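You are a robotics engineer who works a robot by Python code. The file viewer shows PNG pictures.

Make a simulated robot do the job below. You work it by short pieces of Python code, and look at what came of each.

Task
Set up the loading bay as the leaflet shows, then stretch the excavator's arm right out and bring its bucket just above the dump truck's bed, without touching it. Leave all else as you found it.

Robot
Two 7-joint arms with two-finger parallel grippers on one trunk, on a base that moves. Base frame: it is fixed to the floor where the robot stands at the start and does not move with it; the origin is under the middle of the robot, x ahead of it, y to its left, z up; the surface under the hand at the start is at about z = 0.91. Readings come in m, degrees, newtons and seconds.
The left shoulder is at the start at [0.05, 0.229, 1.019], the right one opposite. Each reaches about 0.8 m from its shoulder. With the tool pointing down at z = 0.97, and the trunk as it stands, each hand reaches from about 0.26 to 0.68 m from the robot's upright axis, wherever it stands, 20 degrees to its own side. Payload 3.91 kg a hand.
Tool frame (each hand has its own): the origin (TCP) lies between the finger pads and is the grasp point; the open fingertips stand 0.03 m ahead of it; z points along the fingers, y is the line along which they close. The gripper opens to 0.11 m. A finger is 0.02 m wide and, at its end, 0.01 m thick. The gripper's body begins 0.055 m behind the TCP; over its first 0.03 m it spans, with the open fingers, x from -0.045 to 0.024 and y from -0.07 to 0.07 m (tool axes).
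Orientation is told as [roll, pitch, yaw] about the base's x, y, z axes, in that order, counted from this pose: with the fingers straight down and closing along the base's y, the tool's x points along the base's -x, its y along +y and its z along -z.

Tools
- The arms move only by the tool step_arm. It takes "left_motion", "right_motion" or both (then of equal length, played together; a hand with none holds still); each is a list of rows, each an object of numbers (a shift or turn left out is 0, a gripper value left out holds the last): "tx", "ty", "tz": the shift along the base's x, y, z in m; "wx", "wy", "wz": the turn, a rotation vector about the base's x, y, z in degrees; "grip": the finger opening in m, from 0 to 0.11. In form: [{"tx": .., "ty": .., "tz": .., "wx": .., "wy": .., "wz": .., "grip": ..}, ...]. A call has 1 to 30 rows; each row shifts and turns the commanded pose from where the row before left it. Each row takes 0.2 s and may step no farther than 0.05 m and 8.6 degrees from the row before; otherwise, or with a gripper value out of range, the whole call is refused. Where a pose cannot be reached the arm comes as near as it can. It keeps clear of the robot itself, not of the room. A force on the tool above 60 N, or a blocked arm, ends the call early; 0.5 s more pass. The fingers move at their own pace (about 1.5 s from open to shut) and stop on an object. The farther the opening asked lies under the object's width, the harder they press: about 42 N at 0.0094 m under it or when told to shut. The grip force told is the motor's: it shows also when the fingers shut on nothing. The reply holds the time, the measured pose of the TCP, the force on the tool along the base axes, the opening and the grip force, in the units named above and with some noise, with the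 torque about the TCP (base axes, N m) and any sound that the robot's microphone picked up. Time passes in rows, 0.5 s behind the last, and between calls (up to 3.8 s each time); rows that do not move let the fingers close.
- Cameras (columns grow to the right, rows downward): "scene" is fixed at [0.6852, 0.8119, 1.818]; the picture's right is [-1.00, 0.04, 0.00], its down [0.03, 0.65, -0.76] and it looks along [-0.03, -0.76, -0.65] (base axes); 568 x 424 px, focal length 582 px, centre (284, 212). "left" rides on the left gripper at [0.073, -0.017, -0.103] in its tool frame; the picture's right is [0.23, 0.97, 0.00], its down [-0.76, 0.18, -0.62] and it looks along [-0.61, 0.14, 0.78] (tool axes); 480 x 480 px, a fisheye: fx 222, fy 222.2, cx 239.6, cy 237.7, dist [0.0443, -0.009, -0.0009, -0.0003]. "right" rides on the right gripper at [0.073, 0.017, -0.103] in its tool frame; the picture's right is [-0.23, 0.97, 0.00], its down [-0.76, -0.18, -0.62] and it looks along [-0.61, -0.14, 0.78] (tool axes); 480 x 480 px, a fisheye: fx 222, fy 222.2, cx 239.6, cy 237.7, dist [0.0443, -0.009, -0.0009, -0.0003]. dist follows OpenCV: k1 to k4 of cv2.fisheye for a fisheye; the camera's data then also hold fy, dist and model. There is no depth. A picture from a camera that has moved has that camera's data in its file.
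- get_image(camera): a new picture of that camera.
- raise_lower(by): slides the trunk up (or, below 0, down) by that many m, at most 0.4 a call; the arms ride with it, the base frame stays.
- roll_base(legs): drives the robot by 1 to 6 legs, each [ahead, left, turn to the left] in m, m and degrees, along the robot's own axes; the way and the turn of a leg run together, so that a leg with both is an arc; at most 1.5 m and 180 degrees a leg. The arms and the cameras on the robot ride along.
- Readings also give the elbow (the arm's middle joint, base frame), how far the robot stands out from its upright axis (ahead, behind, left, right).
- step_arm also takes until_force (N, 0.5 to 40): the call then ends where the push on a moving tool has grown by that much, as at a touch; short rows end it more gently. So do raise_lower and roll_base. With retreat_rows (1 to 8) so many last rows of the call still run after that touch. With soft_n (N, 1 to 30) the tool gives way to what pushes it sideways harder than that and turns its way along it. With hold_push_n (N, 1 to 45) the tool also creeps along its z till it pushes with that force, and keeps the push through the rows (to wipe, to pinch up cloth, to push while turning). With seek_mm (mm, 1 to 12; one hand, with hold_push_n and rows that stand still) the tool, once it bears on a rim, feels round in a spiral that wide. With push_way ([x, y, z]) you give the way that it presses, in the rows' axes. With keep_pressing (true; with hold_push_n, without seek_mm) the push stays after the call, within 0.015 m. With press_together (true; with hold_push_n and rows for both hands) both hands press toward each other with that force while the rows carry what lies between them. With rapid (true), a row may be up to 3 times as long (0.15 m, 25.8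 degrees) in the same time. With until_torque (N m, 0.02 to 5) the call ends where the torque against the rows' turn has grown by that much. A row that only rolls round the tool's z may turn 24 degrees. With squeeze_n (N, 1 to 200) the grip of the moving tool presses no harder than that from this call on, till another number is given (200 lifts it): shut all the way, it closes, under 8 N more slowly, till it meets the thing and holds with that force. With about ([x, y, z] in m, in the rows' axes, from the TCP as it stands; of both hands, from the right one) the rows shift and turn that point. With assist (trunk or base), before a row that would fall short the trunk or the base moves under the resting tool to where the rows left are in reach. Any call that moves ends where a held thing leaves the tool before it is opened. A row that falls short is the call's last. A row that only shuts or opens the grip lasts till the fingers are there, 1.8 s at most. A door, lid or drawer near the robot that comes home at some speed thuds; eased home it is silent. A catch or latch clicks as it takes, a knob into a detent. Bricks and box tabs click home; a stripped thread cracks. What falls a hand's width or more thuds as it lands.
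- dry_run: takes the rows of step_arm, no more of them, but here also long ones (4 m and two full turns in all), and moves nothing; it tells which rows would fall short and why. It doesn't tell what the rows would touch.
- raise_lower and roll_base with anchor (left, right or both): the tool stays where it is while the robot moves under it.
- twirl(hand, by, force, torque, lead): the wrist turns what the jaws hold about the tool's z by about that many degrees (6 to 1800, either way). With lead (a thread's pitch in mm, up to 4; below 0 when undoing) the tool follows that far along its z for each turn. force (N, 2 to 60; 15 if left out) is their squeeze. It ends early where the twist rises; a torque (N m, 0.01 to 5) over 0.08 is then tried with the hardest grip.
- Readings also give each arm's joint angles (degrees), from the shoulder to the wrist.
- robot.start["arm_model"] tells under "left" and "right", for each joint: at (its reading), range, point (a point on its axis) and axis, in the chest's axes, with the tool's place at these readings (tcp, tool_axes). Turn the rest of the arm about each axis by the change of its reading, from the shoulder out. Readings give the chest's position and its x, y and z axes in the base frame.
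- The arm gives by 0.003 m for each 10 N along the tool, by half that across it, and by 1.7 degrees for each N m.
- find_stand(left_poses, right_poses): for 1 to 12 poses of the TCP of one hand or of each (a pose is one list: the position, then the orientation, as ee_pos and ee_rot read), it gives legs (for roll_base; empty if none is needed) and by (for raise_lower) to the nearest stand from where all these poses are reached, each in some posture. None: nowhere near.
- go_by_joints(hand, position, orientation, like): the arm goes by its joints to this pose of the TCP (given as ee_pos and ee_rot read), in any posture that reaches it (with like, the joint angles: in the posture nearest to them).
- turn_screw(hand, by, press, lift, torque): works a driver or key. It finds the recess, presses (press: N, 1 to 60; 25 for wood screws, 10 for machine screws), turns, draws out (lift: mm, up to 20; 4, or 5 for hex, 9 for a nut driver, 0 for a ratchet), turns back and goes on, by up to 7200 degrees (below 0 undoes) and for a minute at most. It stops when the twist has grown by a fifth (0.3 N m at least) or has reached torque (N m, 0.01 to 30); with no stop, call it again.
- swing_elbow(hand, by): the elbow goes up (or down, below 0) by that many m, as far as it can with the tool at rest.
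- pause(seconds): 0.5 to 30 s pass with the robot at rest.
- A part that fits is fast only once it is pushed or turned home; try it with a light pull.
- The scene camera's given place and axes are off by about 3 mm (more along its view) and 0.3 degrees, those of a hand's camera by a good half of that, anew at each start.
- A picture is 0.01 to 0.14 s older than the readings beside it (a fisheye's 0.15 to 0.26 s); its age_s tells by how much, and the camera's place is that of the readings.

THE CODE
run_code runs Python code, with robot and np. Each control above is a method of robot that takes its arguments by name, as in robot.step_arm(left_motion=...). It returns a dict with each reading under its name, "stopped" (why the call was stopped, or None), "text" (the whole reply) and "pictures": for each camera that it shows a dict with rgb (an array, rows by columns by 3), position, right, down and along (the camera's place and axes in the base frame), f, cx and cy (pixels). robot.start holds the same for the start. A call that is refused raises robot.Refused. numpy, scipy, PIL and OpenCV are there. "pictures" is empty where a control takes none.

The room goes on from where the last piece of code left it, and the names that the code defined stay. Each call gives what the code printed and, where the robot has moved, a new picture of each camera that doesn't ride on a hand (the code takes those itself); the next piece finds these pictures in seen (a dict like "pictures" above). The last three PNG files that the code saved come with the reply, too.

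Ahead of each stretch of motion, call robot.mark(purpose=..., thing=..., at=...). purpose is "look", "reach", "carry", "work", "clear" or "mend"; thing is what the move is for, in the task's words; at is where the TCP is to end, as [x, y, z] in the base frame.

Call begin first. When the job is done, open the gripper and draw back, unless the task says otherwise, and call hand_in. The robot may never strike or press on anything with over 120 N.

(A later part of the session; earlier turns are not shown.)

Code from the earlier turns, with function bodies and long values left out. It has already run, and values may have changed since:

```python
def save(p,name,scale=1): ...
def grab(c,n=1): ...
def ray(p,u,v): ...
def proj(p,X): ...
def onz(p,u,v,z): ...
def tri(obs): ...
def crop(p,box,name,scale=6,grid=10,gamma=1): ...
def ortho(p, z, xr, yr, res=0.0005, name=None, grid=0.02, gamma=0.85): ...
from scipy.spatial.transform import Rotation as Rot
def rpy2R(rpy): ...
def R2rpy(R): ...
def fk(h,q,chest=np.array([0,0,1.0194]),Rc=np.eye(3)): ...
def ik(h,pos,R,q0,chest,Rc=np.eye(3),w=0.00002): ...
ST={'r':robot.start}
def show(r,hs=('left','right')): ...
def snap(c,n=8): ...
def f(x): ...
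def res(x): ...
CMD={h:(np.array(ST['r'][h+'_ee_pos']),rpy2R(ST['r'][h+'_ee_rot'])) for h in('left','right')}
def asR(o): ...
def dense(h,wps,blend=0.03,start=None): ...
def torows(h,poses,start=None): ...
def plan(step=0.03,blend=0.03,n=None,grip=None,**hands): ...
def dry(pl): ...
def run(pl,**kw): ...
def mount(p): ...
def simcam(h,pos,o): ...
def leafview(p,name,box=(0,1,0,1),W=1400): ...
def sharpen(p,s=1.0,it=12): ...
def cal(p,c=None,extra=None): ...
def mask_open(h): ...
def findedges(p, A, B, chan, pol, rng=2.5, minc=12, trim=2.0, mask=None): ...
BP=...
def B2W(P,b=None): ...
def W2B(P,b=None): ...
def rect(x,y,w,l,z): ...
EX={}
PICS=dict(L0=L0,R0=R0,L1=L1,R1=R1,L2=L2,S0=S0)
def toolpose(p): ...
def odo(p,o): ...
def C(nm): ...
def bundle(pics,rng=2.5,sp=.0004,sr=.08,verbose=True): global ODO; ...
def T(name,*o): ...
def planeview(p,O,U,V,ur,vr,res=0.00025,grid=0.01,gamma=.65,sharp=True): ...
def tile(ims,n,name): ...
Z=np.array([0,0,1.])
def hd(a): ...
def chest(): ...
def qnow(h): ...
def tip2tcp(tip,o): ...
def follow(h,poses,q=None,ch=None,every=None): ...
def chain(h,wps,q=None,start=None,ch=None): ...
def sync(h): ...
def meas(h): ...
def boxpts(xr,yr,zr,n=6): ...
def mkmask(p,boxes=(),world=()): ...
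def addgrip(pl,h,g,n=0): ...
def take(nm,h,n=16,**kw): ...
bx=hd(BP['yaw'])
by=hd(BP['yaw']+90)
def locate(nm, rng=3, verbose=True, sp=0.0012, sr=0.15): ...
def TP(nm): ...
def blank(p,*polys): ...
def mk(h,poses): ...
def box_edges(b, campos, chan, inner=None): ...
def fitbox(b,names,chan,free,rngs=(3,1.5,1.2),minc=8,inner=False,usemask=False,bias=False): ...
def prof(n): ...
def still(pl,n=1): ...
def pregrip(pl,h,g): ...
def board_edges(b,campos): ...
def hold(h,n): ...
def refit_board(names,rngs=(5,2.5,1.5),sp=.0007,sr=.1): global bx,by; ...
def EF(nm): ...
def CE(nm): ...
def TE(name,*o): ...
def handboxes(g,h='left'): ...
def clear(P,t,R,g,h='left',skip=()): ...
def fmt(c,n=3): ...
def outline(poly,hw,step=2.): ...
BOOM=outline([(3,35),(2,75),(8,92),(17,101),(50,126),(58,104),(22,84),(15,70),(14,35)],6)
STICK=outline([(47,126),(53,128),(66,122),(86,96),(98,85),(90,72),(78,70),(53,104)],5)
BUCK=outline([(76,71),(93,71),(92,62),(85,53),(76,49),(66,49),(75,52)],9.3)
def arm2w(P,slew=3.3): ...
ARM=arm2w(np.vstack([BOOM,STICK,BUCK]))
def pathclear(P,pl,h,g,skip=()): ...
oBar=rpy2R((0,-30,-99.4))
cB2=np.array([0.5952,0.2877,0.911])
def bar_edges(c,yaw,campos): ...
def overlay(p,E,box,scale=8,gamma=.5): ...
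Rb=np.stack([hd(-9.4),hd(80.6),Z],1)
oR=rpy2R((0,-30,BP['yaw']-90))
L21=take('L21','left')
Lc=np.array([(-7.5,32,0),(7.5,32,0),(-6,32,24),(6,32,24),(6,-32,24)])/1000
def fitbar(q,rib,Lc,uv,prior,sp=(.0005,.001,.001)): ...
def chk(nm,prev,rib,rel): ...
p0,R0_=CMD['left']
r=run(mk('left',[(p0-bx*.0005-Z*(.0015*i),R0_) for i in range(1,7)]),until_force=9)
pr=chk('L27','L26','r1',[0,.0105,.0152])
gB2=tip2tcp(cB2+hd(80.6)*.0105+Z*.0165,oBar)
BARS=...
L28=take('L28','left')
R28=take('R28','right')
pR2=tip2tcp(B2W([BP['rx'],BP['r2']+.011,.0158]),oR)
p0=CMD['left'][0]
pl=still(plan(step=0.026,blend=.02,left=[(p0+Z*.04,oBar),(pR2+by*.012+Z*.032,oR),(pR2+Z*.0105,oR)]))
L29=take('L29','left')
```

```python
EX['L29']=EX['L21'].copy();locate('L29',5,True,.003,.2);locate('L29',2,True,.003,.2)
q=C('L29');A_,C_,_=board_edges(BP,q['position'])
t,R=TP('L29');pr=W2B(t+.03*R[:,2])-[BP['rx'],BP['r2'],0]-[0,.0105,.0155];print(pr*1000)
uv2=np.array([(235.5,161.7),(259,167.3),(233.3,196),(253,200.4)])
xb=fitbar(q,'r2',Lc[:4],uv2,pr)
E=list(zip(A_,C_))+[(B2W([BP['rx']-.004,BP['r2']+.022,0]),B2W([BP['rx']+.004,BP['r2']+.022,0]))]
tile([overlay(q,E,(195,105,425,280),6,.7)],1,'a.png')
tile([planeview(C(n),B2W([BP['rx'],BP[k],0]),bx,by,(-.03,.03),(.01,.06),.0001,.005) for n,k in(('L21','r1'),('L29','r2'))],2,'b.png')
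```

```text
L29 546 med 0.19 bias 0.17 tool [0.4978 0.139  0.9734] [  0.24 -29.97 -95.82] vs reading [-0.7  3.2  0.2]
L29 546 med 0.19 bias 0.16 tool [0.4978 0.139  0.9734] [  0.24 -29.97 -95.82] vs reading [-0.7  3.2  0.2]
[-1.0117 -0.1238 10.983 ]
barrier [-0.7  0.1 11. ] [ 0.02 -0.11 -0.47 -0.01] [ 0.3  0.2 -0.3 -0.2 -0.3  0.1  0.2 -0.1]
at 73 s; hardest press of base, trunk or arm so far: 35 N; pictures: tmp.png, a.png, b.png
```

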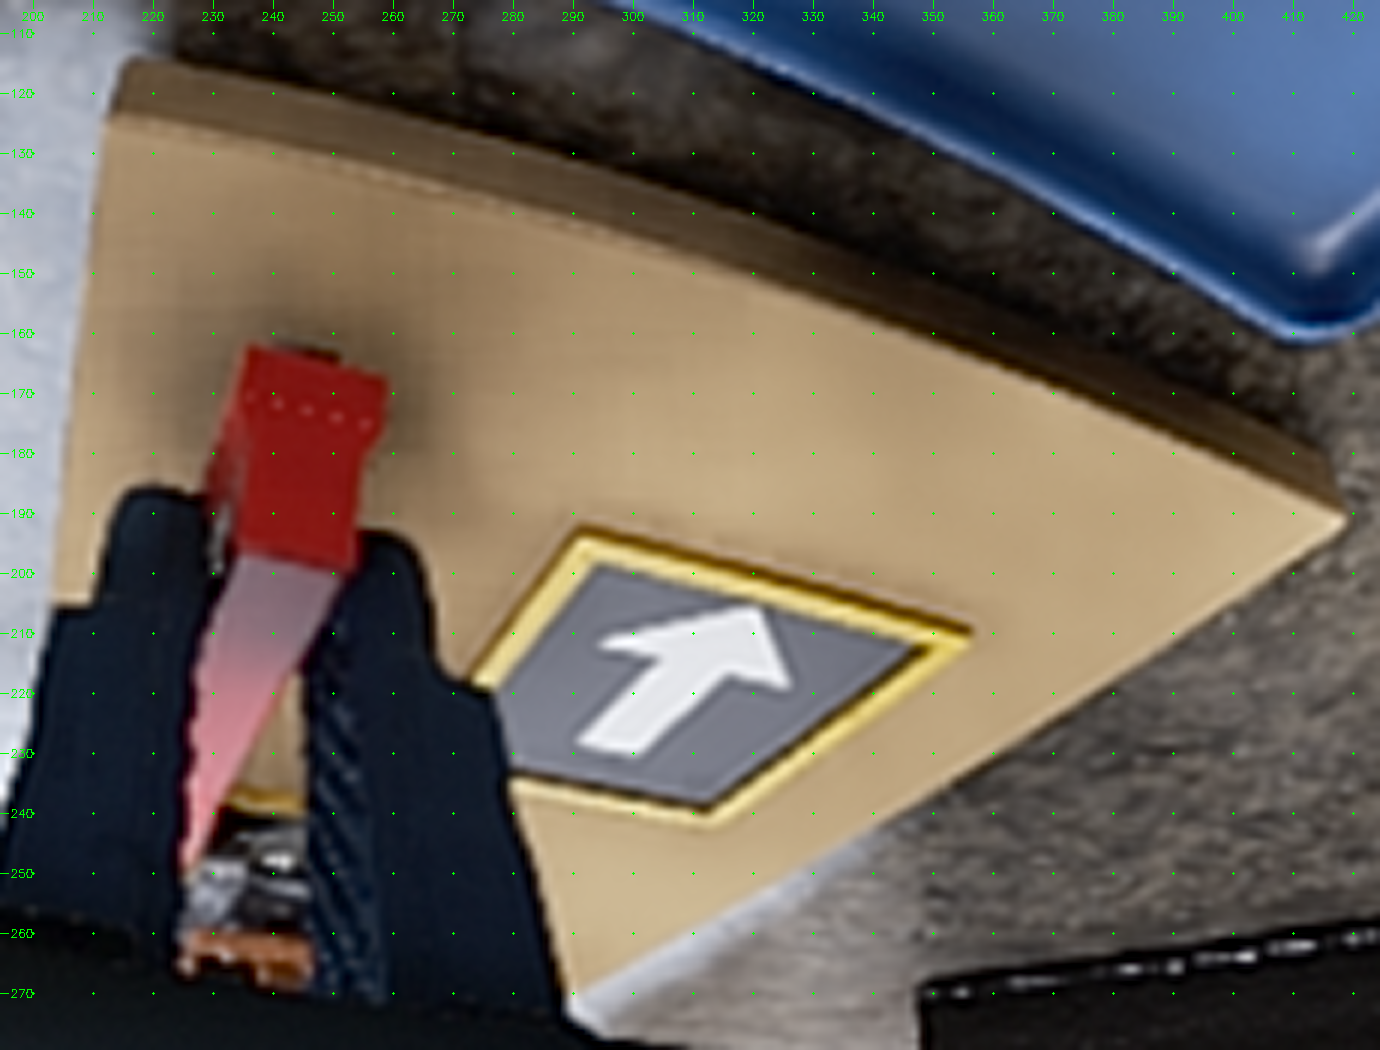

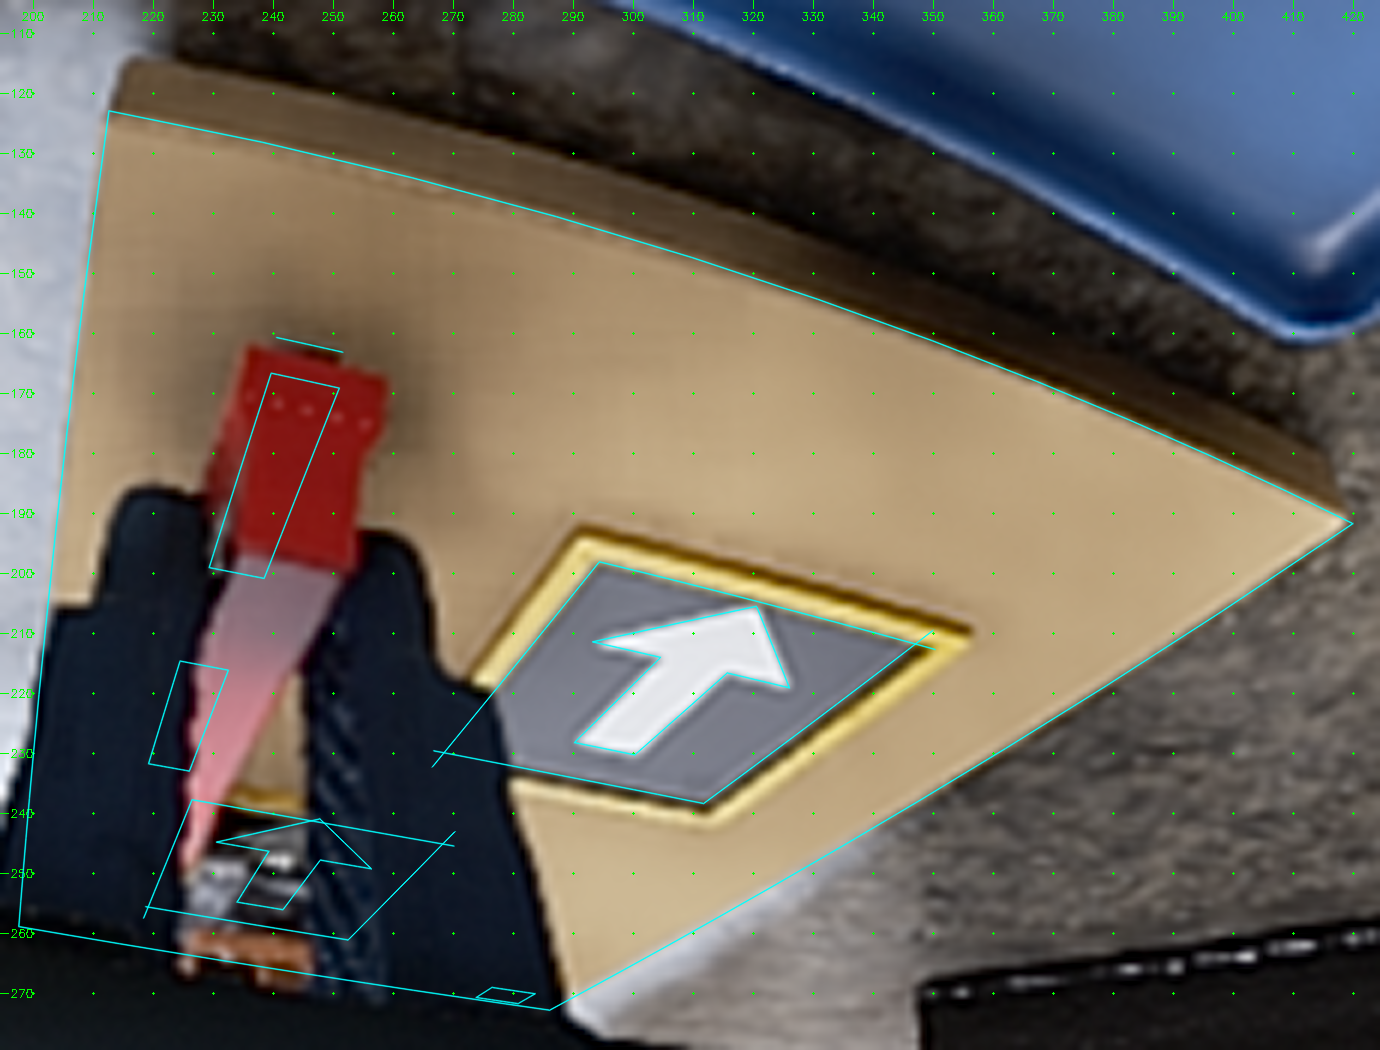

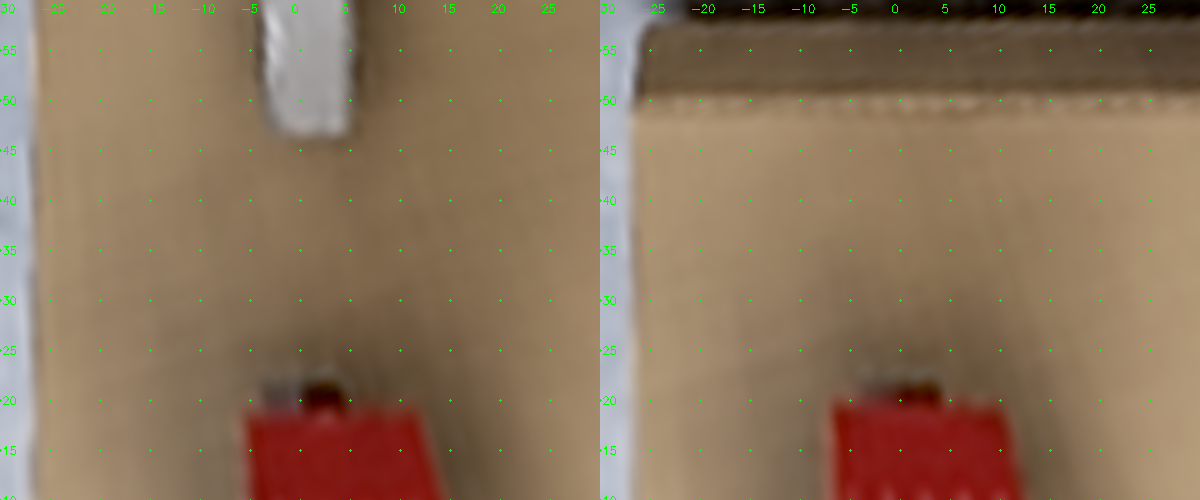

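```python
p0,R0_=CMD['left'];d=0.0007*bx+0.0002*by
poses=[(p0+d-Z*.0025,R0_)]+[(p0+d-Z*(.0025+.0018*i),R0_) for i in range(1,11)]
robot.mark(purpose='work',thing='second barrier',at=list(pR2))
run(mk('left',poses),until_force=12)
chk('L30','L29','r2',[-.0003,.0103,.0155])
tile([crop(sharpen(PICS[p],.8),(205,110,285,250),'a.png',6,10,.6) for p in('L29','L30')],2,'a.png')
```

```text
t 74.0 stopped: stopped in row 5 (left hand): the force on the tool changed by as much as was asked; the commanded pose now lies on the row's line, as far along as the tool got chest [0.1375, 0.04, 1.1577]
  left [0.498, 0.137, 0.972] [0.0, -29.7, -96.3] F [0.3, 0.7, -0.1] M [-0.01, 0.0, 0.01] gap 0.013 42.2 q [79.5, 53.4, -82.4, 123.9, 98.0, -66.2, -28.6]
  >> left joints allow a turn about the tool's z of: [140.0, -200.0]
  >> hardest press of base, trunk or arm so far: 35 N
  >> stops so far: 2
  >> stopped in row 5 (left hand): the force on the tool changed by as much as was asked; the commanded pose now lies on the row's line, as far along as the tool got
L30 555 med 0.19 bias 0.17 tool [0.4976 0.1375 0.9703] [  0.26 -30.   -95.81] vs reading [-0.6  1.2  0.2]
barrier by tool [-0.6807 -1.4108  7.929 ]
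at 74 s; hardest press of base, trunk or arm so far: 35 N; pictures: scene, a.png
```

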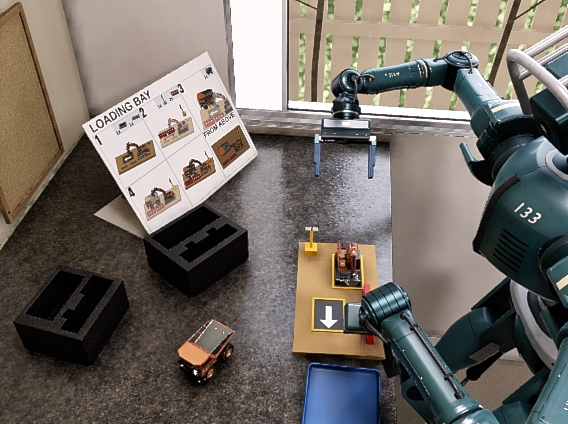

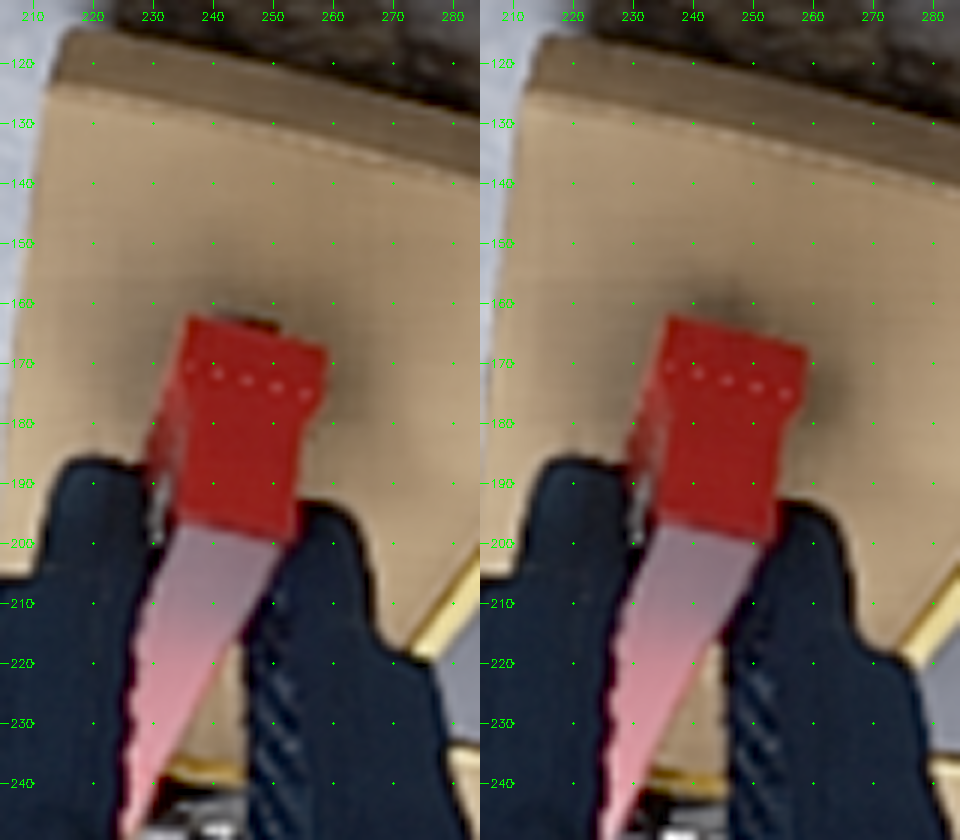

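```python
p0,R0_=CMD['left'];d=0.0007*bx+0.0019*by
poses=[(p0+d*.6+Z*.0004,R0_),(p0+d,R0_)]+[(p0+d-Z*(.0015*i),R0_) for i in range(1,11)]
run(mk('left',poses),until_force=12)
chk('L31','L30','r2',[-.0003,.0103,.0155])
tile([crop(sharpen(PICS[p],.8),(205,110,285,250),'a.png',6,10,.6) for p in('L30','L31')],2,'a.png')
```

```text
t 76.8 stopped: stopped in row 12 (left hand): the force on the tool changed by as much as was asked; the commanded pose now lies on the row's line, as far along as the tool got chest [0.1376, 0.04, 1.1577]
  left [0.4988, 0.138, 0.9634] [0.1, -29.6, -96.0] F [0.0, 0.1, 0.7] M [0.01, 0.02, -0.02] gap 0.0129 42.6 q [78.4, 53.6, -82.6, 123.7, 97.1, -65.8, -29.1]
  >> left joints allow a turn about the tool's z of: [140.0, -200.0]
  >> hardest press of base, trunk or arm so far: 35 N
  >> stops so far: 2
  >> stopped in row 12 (left hand): the force on the tool changed by as much as was asked; the commanded pose now lies on the row's line, as far along as the tool got
L31 535 med 0.19 bias 0.19 tool [0.4986 0.1392 0.9634] [  0.25 -29.87 -95.55] vs reading [ 0.2  0.8 -1.5]
barrier by tool [0.1965 0.4089 0.9444]
at 77 s; hardest press of base, trunk or arm so far: 35 N; pictures: scene, a.png
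```

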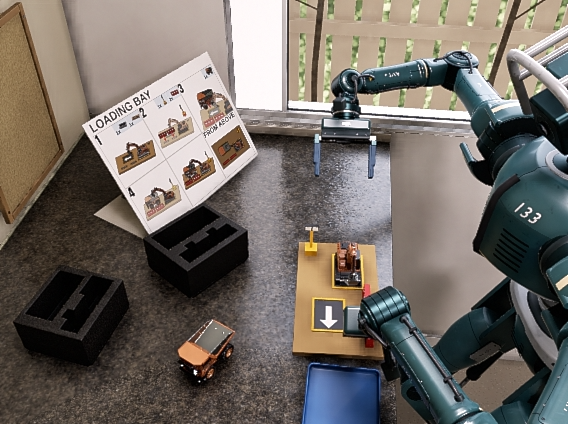

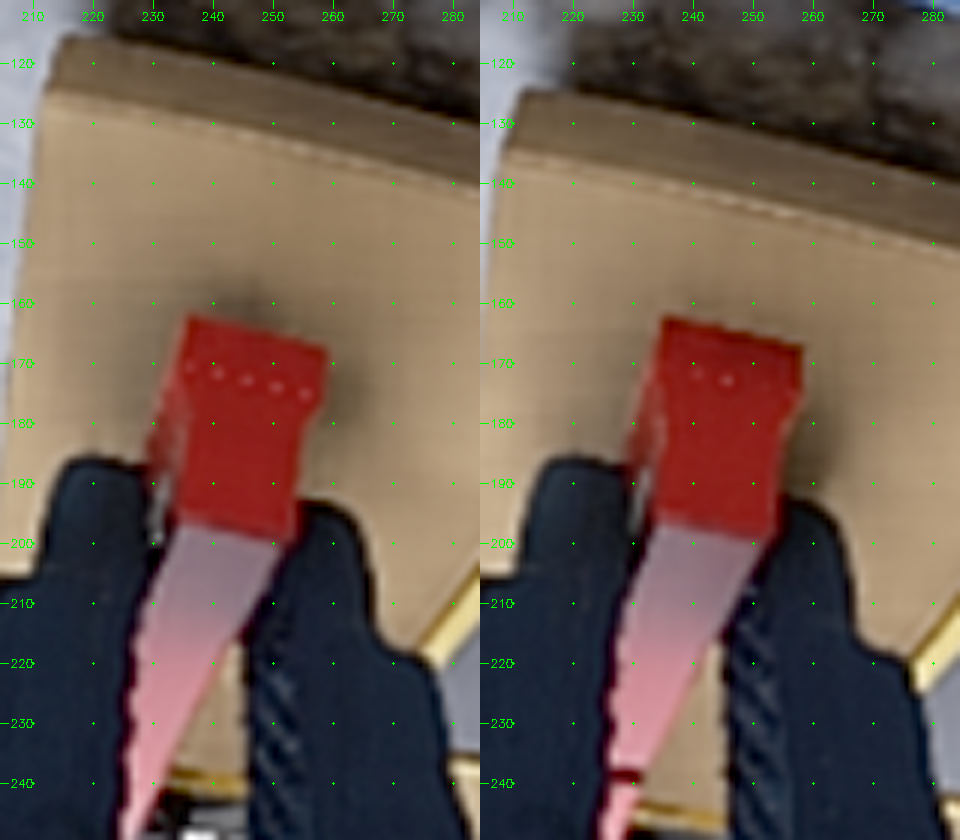

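```python
p0,R0_=CMD['left']
r=run(mk('left',[(p0-Z*(.0025*i),R0_) for i in range(1,9)]),until_force=26)
chk('L32','L31','r2',[-.0003,.0103,.0155])
S32=take('S32','scene',16);EX['S32']=EX['S0']
KT={}
KT['hubF']=T('front hub',('S0',210,373),('L2',354.5,162.3),('L11',449.5,253.7))
KT['hubR']=T('rear hub',('S0',228.7,352),('L11',412.3,283),('L1',189,222))
KT['canRL']=T('canopy rear L',('S0',210,354),('L2',369.5,179.3),('L11',471,290.5))
KT['canRR']=T('canopy rear R',('S0',187,341),('L2',370,216),('L11',471.5,305.5))
KT['bedRL']=T('bed rear L',('S32',234,331),('L11',411.5,320))
KT['bedRR']=T('bed rear R',('S0',212,318.3),('L11',421,330.3),('L5',372,109))
KT['rimRR']=T('rim rear R',('S0',207.5,321),('L11',434.5,329.5),('L2',336,224))
KT['flFR']=T('floor front R',('L2',353,209),('L5',376,45.5))
d=KT['hubF']-KT['hubR'];print(np.degrees(np.arctan2(d[1],d[0])),np.linalg.norm(d));d=KT['canRR']-KT['rimRR'];print(np.degrees(np.arctan2(d[1],d[0])))
TH=57.;tu,tv=hd(TH),hd(TH+90);m=(KT['hubF']+KT['hubR'])/2;c=(KT['canRL']+KT['canRR'])/2
TO_=m+tv*((c-m)@tv);TO_[2]=.9085;print(TO_)
for k,X in KT.items(): print(k,((X-TO_)@np.stack([tu,tv,Z],1)*1000).round(1))
tile([planeview(C('L11'),TO_+tv*.025,tu,Z,(-.06,.07),(-.015,.075),.0002),planeview(C('L28'),TO_+tv*.025,tu,Z,(-.06,.07),(-.015,.075),.0002),
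 planeview(C('L2'),TO_+Z*.066,tu,tv,(-.06,.07),(-.045,.045),.0002),planeview(C('S32'),TO_+Z*.066,tu,tv,(-.06,.07),(-.045,.045),.0002),
 planeview(C('L5'),TO_+Z*.066,tu,tv,(-.06,.07),(-.045,.045),.0002),planeview(C('L11'),TO_+Z*.066,tu,tv,(-.06,.07),(-.045,.045),.0002)],2,'a.png')
```

```text
t 78.7 stopped: stopped in row 7 (left hand): the force on the tool changed by as much as was asked; the commanded pose now lies on the row's line, as far along as the tool got chest [0.1375, 0.0398, 1.1576]
  left [0.499, 0.1385, 0.9633] [0.2, -30.2, -96.2] F [-1.2, -2.2, 2.9] M [-0.14, 0.0, 0.02] gap 0.0129 42.2 q [77.9, 53.9, -82.1, 123.7, 97.3, -65.5, -29.6]
  >> left joints allow a turn about the tool's z of: [140.0, -200.0]
  >> hardest press of base, trunk or arm so far: 35 N
  >> stops so far: 2
  >> stopped in row 7 (left hand): the force on the tool changed by as much as was asked; the commanded pose now lies on the row's line, as far along as the tool got
L32 539 med 0.21 bias 0.19 tool [0.4987 0.1396 0.9632] [  0.35 -30.38 -95.63] vs reading [-0.4  0.9 -1.7]
barrier by tool [0.2224 0.5734 0.9395]
front hub [0.792  0.1915 0.9221] err 0.6
rear hub [0.7591 0.1474 0.9219] err 1.1
canopy rear L [0.7888 0.1875 0.9726] err 0.6
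canopy rear R [0.8314 0.1568 0.9722] err 0.8
bed rear L [0.7491 0.1293 0.96  ] err 0.4
bed rear R [0.7911 0.0989 0.961 ] err 1.1
rim rear R [0.7972 0.1174 0.9735] err 2.4
floor front R [0.8224 0.1444 0.9498] err 0.6
53.23757178944174 0.05505606893328153
49.080063608405716
[0.7986 0.1545 0.9085]
hubF [27.5 25.7 13.6]
hubR [-27.5  29.3  13.4]
canRL [22.3 26.2 64.1]
canRR [ 19.7 -26.2  63.7]
bedRL [-48.1  27.9  51.5]
bedRR [-50.7 -24.   52.5]
rimRR [-31.9 -19.   65. ]
flFR [  4.5 -25.5  41.3]
at 79 s; hardest press of base, trunk or arm so far: 35 N; pictures: scene, a.png
```

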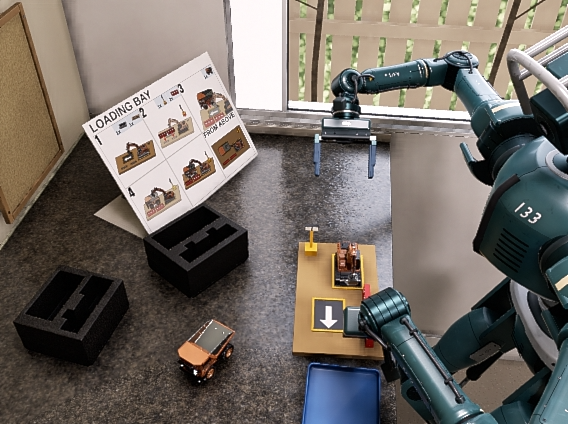

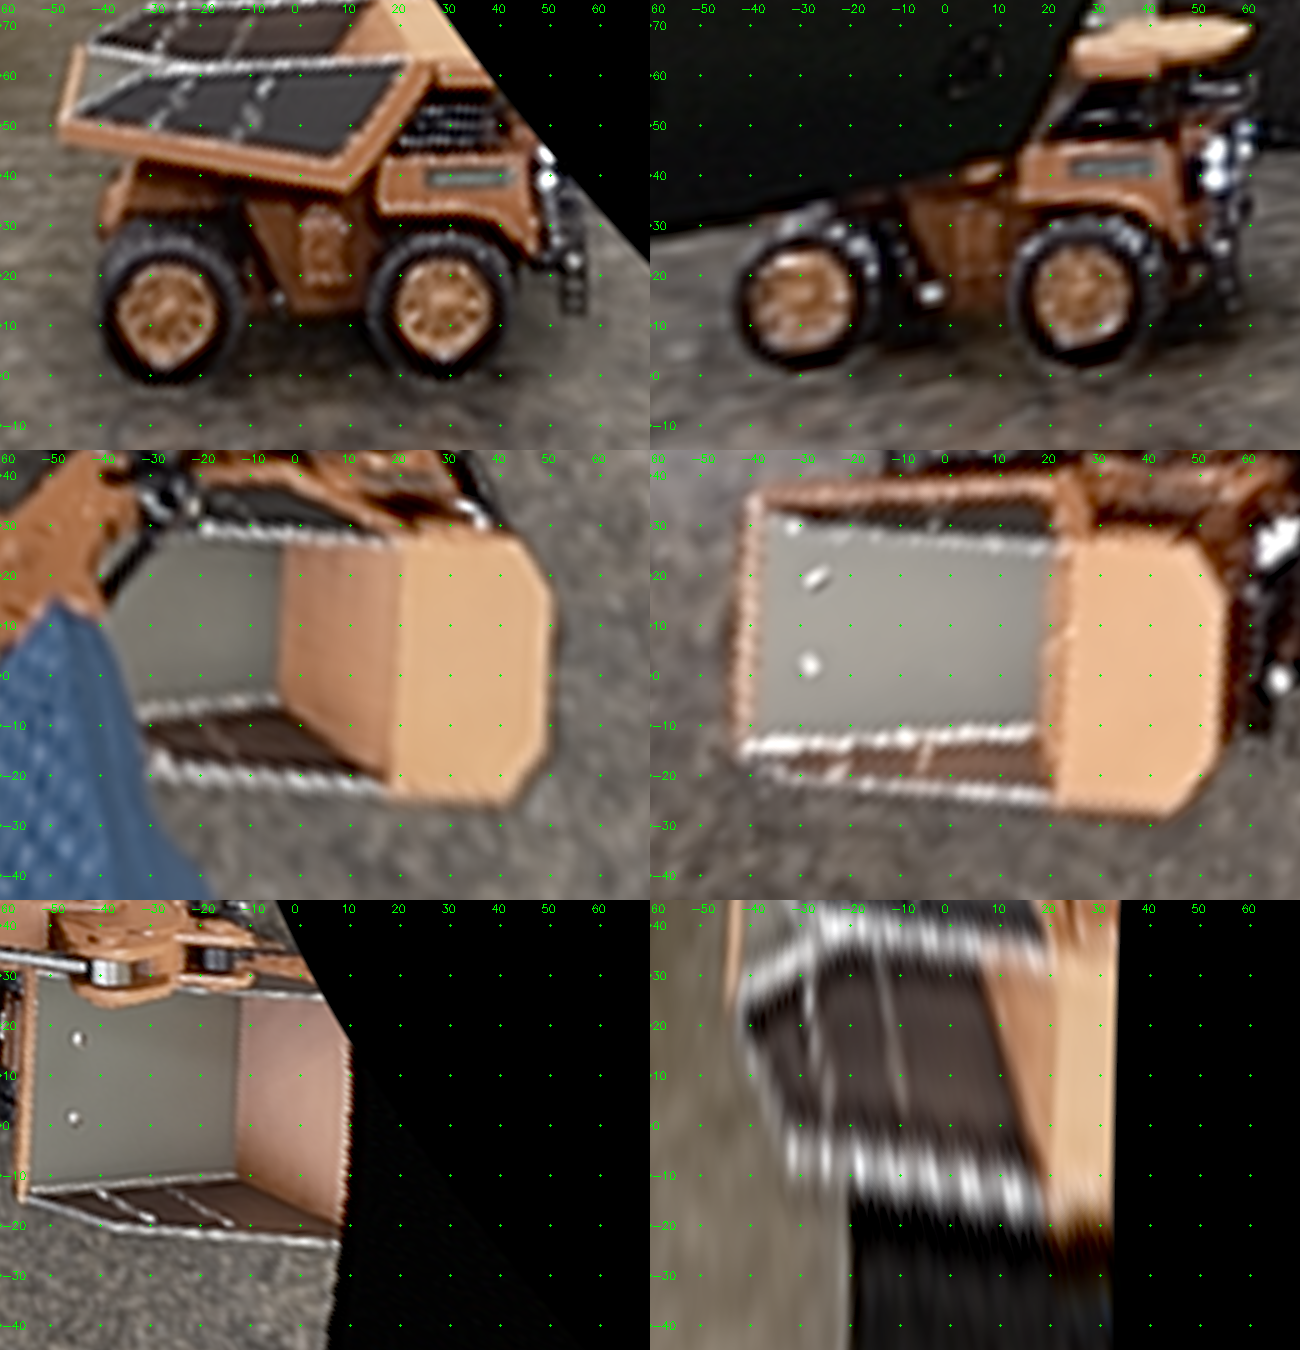

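```python
TH=54.0;tu,tv=hd(TH),hd(TH+90);TO_=m-tv*.0265;TO_[2]=.9085;print(TO_,(c-TO_)@tv)
oT=rpy2R((0,0,TH-180));gT=TO_+tu*.022+Z*.06
ang=-14;Rc=Rot.from_euler('z',ang,degrees=True).as_matrix();ch2=chest()+[.002,.015,0]
q,e,a=ik('right',*meas('right'),qnow('right'),ch2,Rc);print('right',q.round(0),e,fk('right',q,ch2,Rc)[2][3])
hov=gT+Z*.075-tu*.01+tv*.02
for p in(hov,gT,gT-Z*.02):
    q,e,a=ik('left',p,oT,np.array([95,20,-95,60,95,-90,-70.]),ch2,Rc);print('left',q.round(0),e)
pre=chest()+Rc.T@(hov-ch2);print(pre,R2rpy(Rc.T@oT))
oT2=rpy2R((0,0,BP['yaw']-90));pT=B2W([BP['tx'],BP['ty']+.022,.061])
q,e,a=ik('left',pT,oT2,q,ch2,Rc);print('left place',q.round(0),e)
for dz in(0,.01,.03,-.02): print(dz,fmt(clear(ARM,pT+Z*dz,oT2,.068)))
```

```text
[0.797  0.1539 0.9085] 0.00013205953162462054
right [ 104.   67. -105.   99.  -38.   71.  -77.] 3.305670910557359e-06 [ 0.1967 -0.4821  1.1864]
left [100.  32. -94.  56.  96. -96. -88.] 1.849450425039081e-06
left [ 92.  28. -95.  48.  94. -88. -93.] 4.536271435337295e-06
left [ 90.  28. -96.  47.  94. -86. -93.] 4.6242632891151525e-06
[0.7375 0.3137 1.0435] [   0.    0. -112.]
left place [ 97.  40. -96. 113.  95. -87. -10.] 1.1645836668204802e-05
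0 {'box': 11.1, 'body': 20.3, 'fingm': 32.5}
0.01 {'box': 17.2, 'body': 26.4, 'fingm': 32.5}
0.03 {'fingm': 32.6, 'box': 33.1, 'tipm': 34.0}
-0.02 {'box': -0.1, 'body': 6.7, 'upper': 28.0}
at 79 s; hardest press of base, trunk or arm so far: 35 N; pictures: none, as the robot has not moved
```

```python
CMD['left']=(np.array([0.4987,0.139,0.9628]),rpy2R((0.2,-30,-96)));p0=CMD['left'][0]
robot.mark(purpose='clear',thing='second barrier',at=list(p0-oR[:,2]*.04))
run(pregrip({'left':([],[])},'left',0.03))
robot.mark(purpose='reach',thing='dump truck',at=list(gT))
pl=plan(step=0.035,blend=.03,left=[(p0-oR[:,2]*.055,oR),(pre,Rc.T@oT)],grip={'left':(0.072,2)})
print(pathclear(ARM,pl,'left',.072));follow('left',pl['left'][1])
run(pl)
r=robot.roll_base(legs=[[0,0.015,-14]],anchor='right');show(r);print(r['right_elbow'],r['robot x, y, heading'],r['chest axes'])
L33=take('L33','left',24);R33=take('R33','right',24);S33=take('S33','scene',16);EX['S33']=EX['S0']
save(L33,'l.png',2);save(R33,'r.png',2)
tile([planeview(C('L33'),TO_+Z*z,tu,tv,(-.06,.07),(-.045,.045),.0002) for z in(.014,.04,.05,.064)],2,'a.png')
```

```text
t 79.2 stopped: None chest [0.1377, 0.04, 1.1578]
  left [0.4989, 0.1392, 0.963] [0.2, -29.7, -96.0] F [0.2, -0.8, -0.4] M [0.03, 0.01, 0.0] gap 0.0303 0.0 q [78.0, 53.8, -82.2, 123.7, 97.0, -65.9, -29.4]
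  >> left joints allow a turn about the tool's z of: [140.0, -200.0]
  >> hardest press of base, trunk or arm so far: 35 N
  >> stops so far: 2
  err mm [ 0.4  0.1 -0.2] deg [ 0.33  0.02 -0.05]
{'tipp': 82.2, 'box': 83.6, 'body': 84.9}
   11 [0.737 0.314 1.043] [ 96.  32. -87.  56.  91. -98. -88.] 0.0 0.0 elbow [0.46 0.42 1.19]
t 82.1 stopped: None chest [0.1389, 0.0401, 1.1586]
  left [0.7369, 0.314, 1.0459] [-0.1, 0.2, -111.8] F [0.1, 1.5, 0.2] M [-0.06, -0.01, 0.02] gap 0.0717 0.1 q [96.1, 32.6, -86.0, 56.8, 90.2, -99.0, -87.2]
  >> left joints allow a turn about the tool's z of: [80.0, -260.0]
  >> hardest press of base, trunk or arm so far: 35 N
  >> stops so far: 2
  err mm [-0.2 -0.6  1.5] deg [0.08 0.1  0.33]
t 84.5 stopped: None chest [0.1387, 0.0541, 1.1591]
  left [0.787, 0.1746, 1.0459] [-0.3, 0.6, -126.1] F [0.5, 0.1, 0.7] M [0.02, -0.01, -0.05] gap 0.0717 0.0 q [96.2, 32.4, -86.2, 57.1, 90.0, -99.2, -86.9]
  right [0.5039, -0.2693, 1.0471] [0.5, 49.0, -96.1] F [0.5, 0.9, 0.4] M [-0.01, -0.03, 0.03] gap 0.1099 0.0 q [104.1, 67.0, -105.4, 99.3, -37.8, 69.9, -76.7]
  >> hardest press of base, trunk or arm so far: 35 N
  >> stops so far: 2
[0.1972, -0.4842, 1.188] [0.1404, 0.0591, -14.3] [[0.9692, -0.2463, 0.0001], [0.2463, 0.9692, 0.0001], [-0.0001, -0.0001, 1.0]]
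at 85 s; hardest press of base, trunk or arm so far: 35 N; pictures: scene, l.png, r.png, a.png
```

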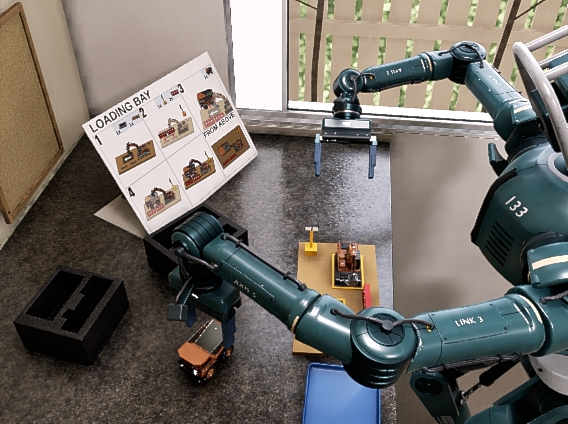

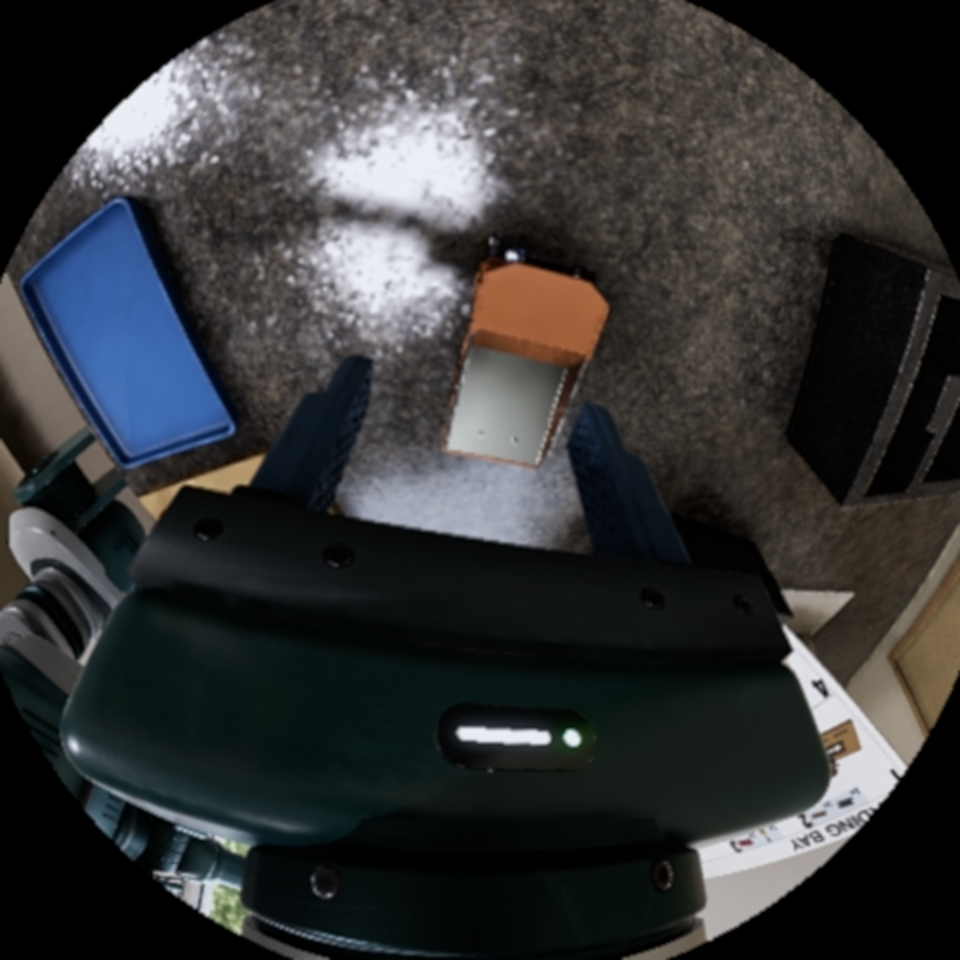

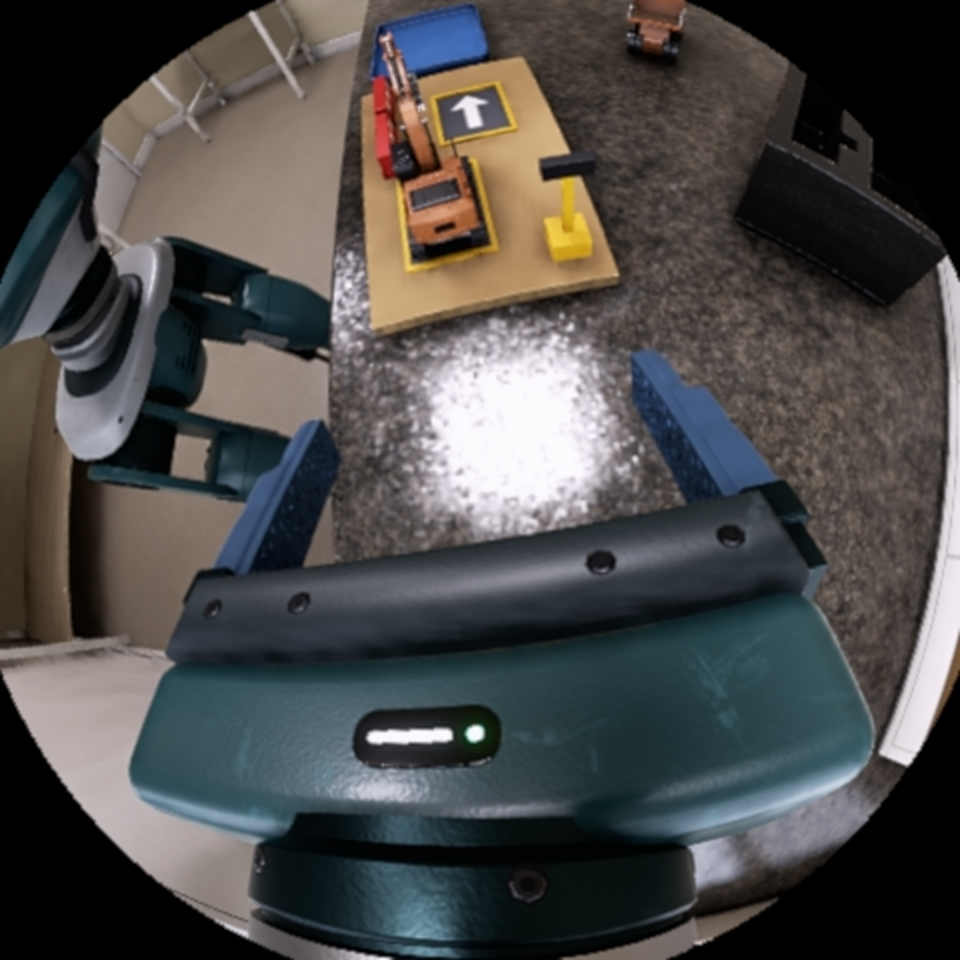

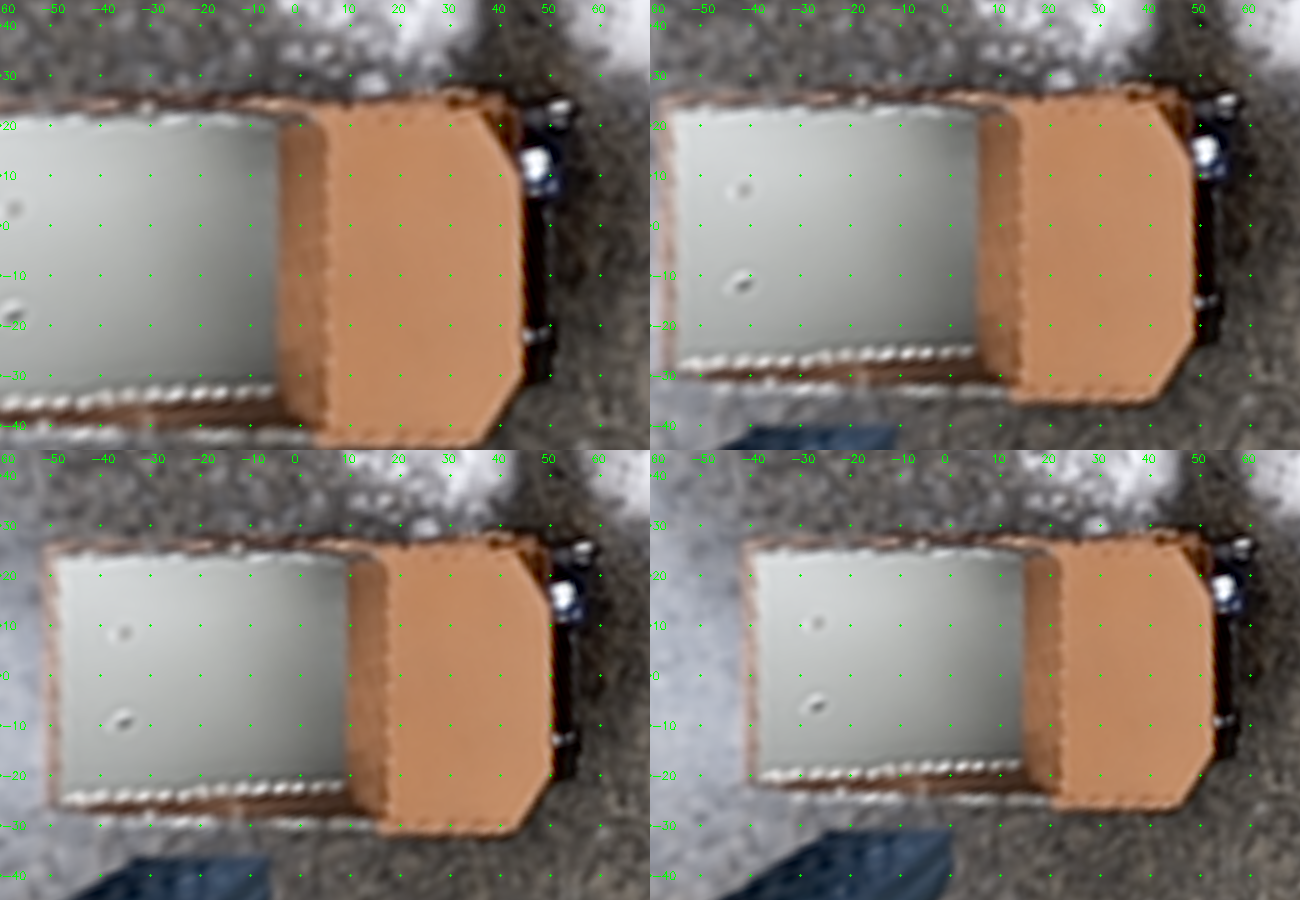

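```python
def Rchest(): return np.array(ST['r']['chest axes']).T
def follow(h,poses,q=None,ch=None,every=None):
    q=qnow(h) if q is None else q;ch=chest() if ch is None else ch;Rc=Rchest()
    for i,(p,R) in enumerate(poses):
        q,e,a=ik(h,np.array(p),asR(R),q,ch,Rc)
        if e>.001 or a>.5 or i==len(poses)-1 or (every and i%every==0): print('  ',i,np.round(p,3),q.round(0),round(e,4),round(a,1),'elbow',fk(h,q,ch,Rc)[2][3].round(2))
    return q
def avgpose(h):
    a=meas(h);b=(np.array(ST['r'][h+'_ee_pos']),rpy2R(ST['r'][h+'_ee_rot']))
    return (a[0]+b[0])/2,Rot.from_matrix([a[1],b[1]]).mean().as_matrix()
for h in('left','right'):CMD[h]=avgpose(h)
gT=TO_+tu*.022+Z*.058
robot.mark(purpose='reach',thing='dump truck',at=list(gT))
pl=plan(step=0.022,blend=.015,left=[(gT+Z*.045,oT),(gT,oT)])
TRK=TO_+boxpts((-.05,.055),(-.027,.027),(0,.065),14)@np.stack([tu,tv,Z]);print(pathclear(TRK,pl,'left',.072))
run(addgrip(pl,'left',0.0,1),squeeze_n=25)
L34=take('L34','left',24);R34=take('R34','right');save(L34,'l.png',2)
t,R=TP('L34');print((t-TO_)@np.stack([tu,tv,Z],1))
tile([planeview(C('L34'),np.r_[t[:2],.9085]-tu*.022+Z*z,tu,tv,(-.06,.07),(-.045,.045),.0002) for z in(.014,.064)],2,'a.png')
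```

```text
{'tipp': 7.9, 'fingp': 9.0, 'tipm': 9.0}
t 87.2 stopped: None chest [0.1388, 0.0541, 1.1591]
  left [0.8115, 0.1718, 0.965] [0.0, 0.1, -126.1] F [0.1, -0.1, -0.3] M [0.0, 0.02, -0.03] gap 0.0529 22.5 q [88.1, 28.3, -86.1, 47.8, 86.8, -91.2, -92.3]
  >> left joints allow a turn about the tool's z of: [80.0, -260.0]
  >> hardest press of base, trunk or arm so far: 35 N
  >> stops so far: 2
  err mm [ 0.2 -0.4 -1. ] deg [-0.05  0.02  0.07]
[ 0.0218 -0.0004  0.057 ]
at 87 s; hardest press of base, trunk or arm so far: 35 N; pictures: scene, l.png, a.png
```

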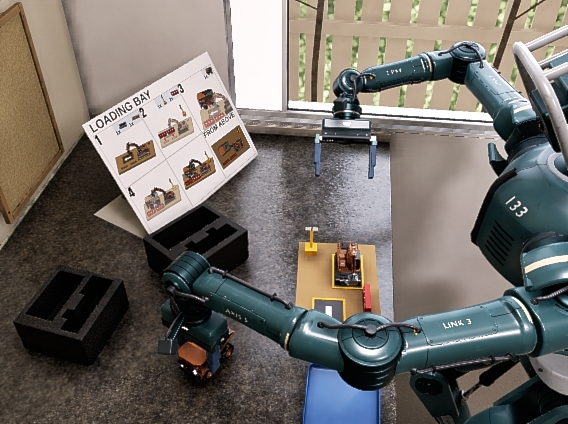

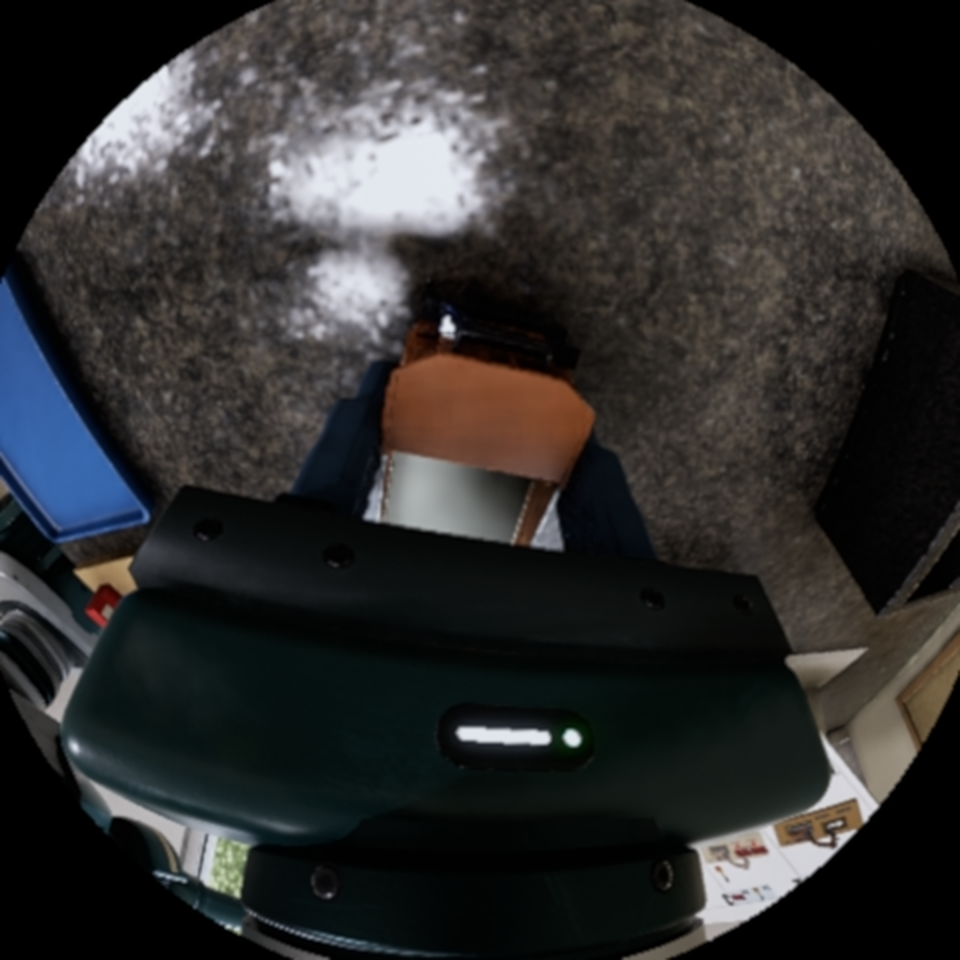

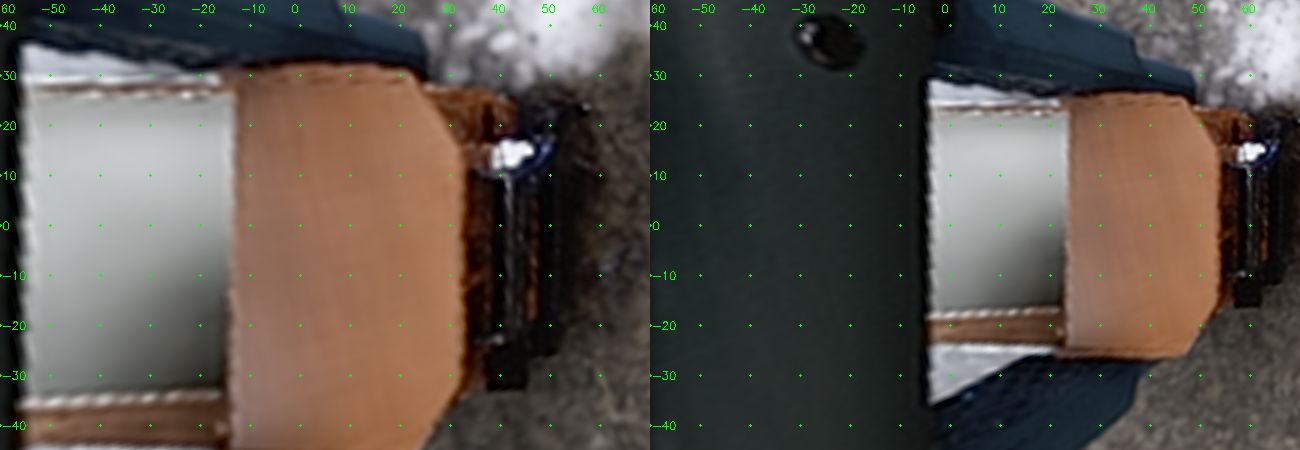

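```python
RPOLY=[[(184,13),(200,13),(220,70),(232,68),(246,121),(207,132),(196,90),(185,90)],[(266,74),(300,74),(298,133),(271,133)]]
blank(R34,*RPOLY);S34=take('S34','scene');S34['mask']=np.ones((424,568),np.uint8);EX['S34']=EX['S0']
blank(S34,[(302,220),(320,220),(320,257),(302,257)],[(334,236),(361,236),(361,280),(376,280),(376,305),(420,305),(420,380),(270,380),(270,310),(345,318),(360,305),(361,286),(334,286)])
BP_1=dict(BP);refit_board(['R34','S34'],(3,1.5));print(BP_1['x'],BP_1['y'],BP_1['yaw'])
ARM=arm2w(np.vstack([BOOM,STICK,BUCK]))
oT2=rpy2R((0,0,BP['yaw']-90));pT=B2W([BP['tx'],BP['ty']+.021,0]);pT[2]=gT[2]+.0138
robot.mark(purpose='carry',thing='dump truck',at=list(pT))
pl=still(plan(step=0.026,blend=.022,left=[(gT+Z*.045,oT),(pT+bx*.035+Z*.024,oT2),(pT+bx*.001+Z*.009,oT2)]))
print(pathclear(ARM,pl,'left',.053));follow('left',pl['left'][1])
from scipy.spatial import cKDTree
tl=(TRK-gT)@oT;kd=cKDTree(ARM);print([round(kd.query(tl@R.T+p)[0].min()*1000) for p,R in pl['left'][1]])
run(pl)
L35=take('L35','left',24);R35=take('R35','right',24);S35=take('S35','scene');save(L35,'l.png',2);crop(sharpen(R35,.8),(170,0,330,145),'b.png',7,10,.6);
```

```text
R34 504 med 0.10 [-0.3  0.6 -0.6]
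S34 246 med 0.10 [0. 0. 0.]
board [ 0.5441  0.0083 -5.8659]
0.5439698815031596 0.008580312022880884 -5.798666966842583
{'box': 14.8, 'body': 24.0, 'fingm': 31.5}
   15 [0.571 0.086 0.989] [ 89.  40. -85. 112.  91. -95. -10.] 0.0 0.0 elbow [0.53 0.38 1.16]
[233, 233, 223, 202, 179, 157, 135, 114, 94, 76, 57, 39, 21, 11, 8, 8]
t 90.6 stopped: None chest [0.141, 0.0557, 1.1596]
  left [0.5722, 0.0859, 0.9894] [-0.1, 0.2, -95.9] F [-0.1, -0.1, -1.6] M [0.02, -0.04, -0.01] gap 0.0529 22.5 q [89.7, 40.2, -86.0, 112.2, 91.3, -93.8, -9.5]
  >> left joints allow a turn about the tool's z of: [160.0, -180.0]
  >> hardest press of base, trunk or arm so far: 35 N
  >> stops so far: 2
  err mm [ 0.3 -0.4 -0.6] deg [0.04 0.1  0.15]
at 91 s; hardest press of base, trunk or arm so far: 35 N; pictures: scene, l.png, b.png
```

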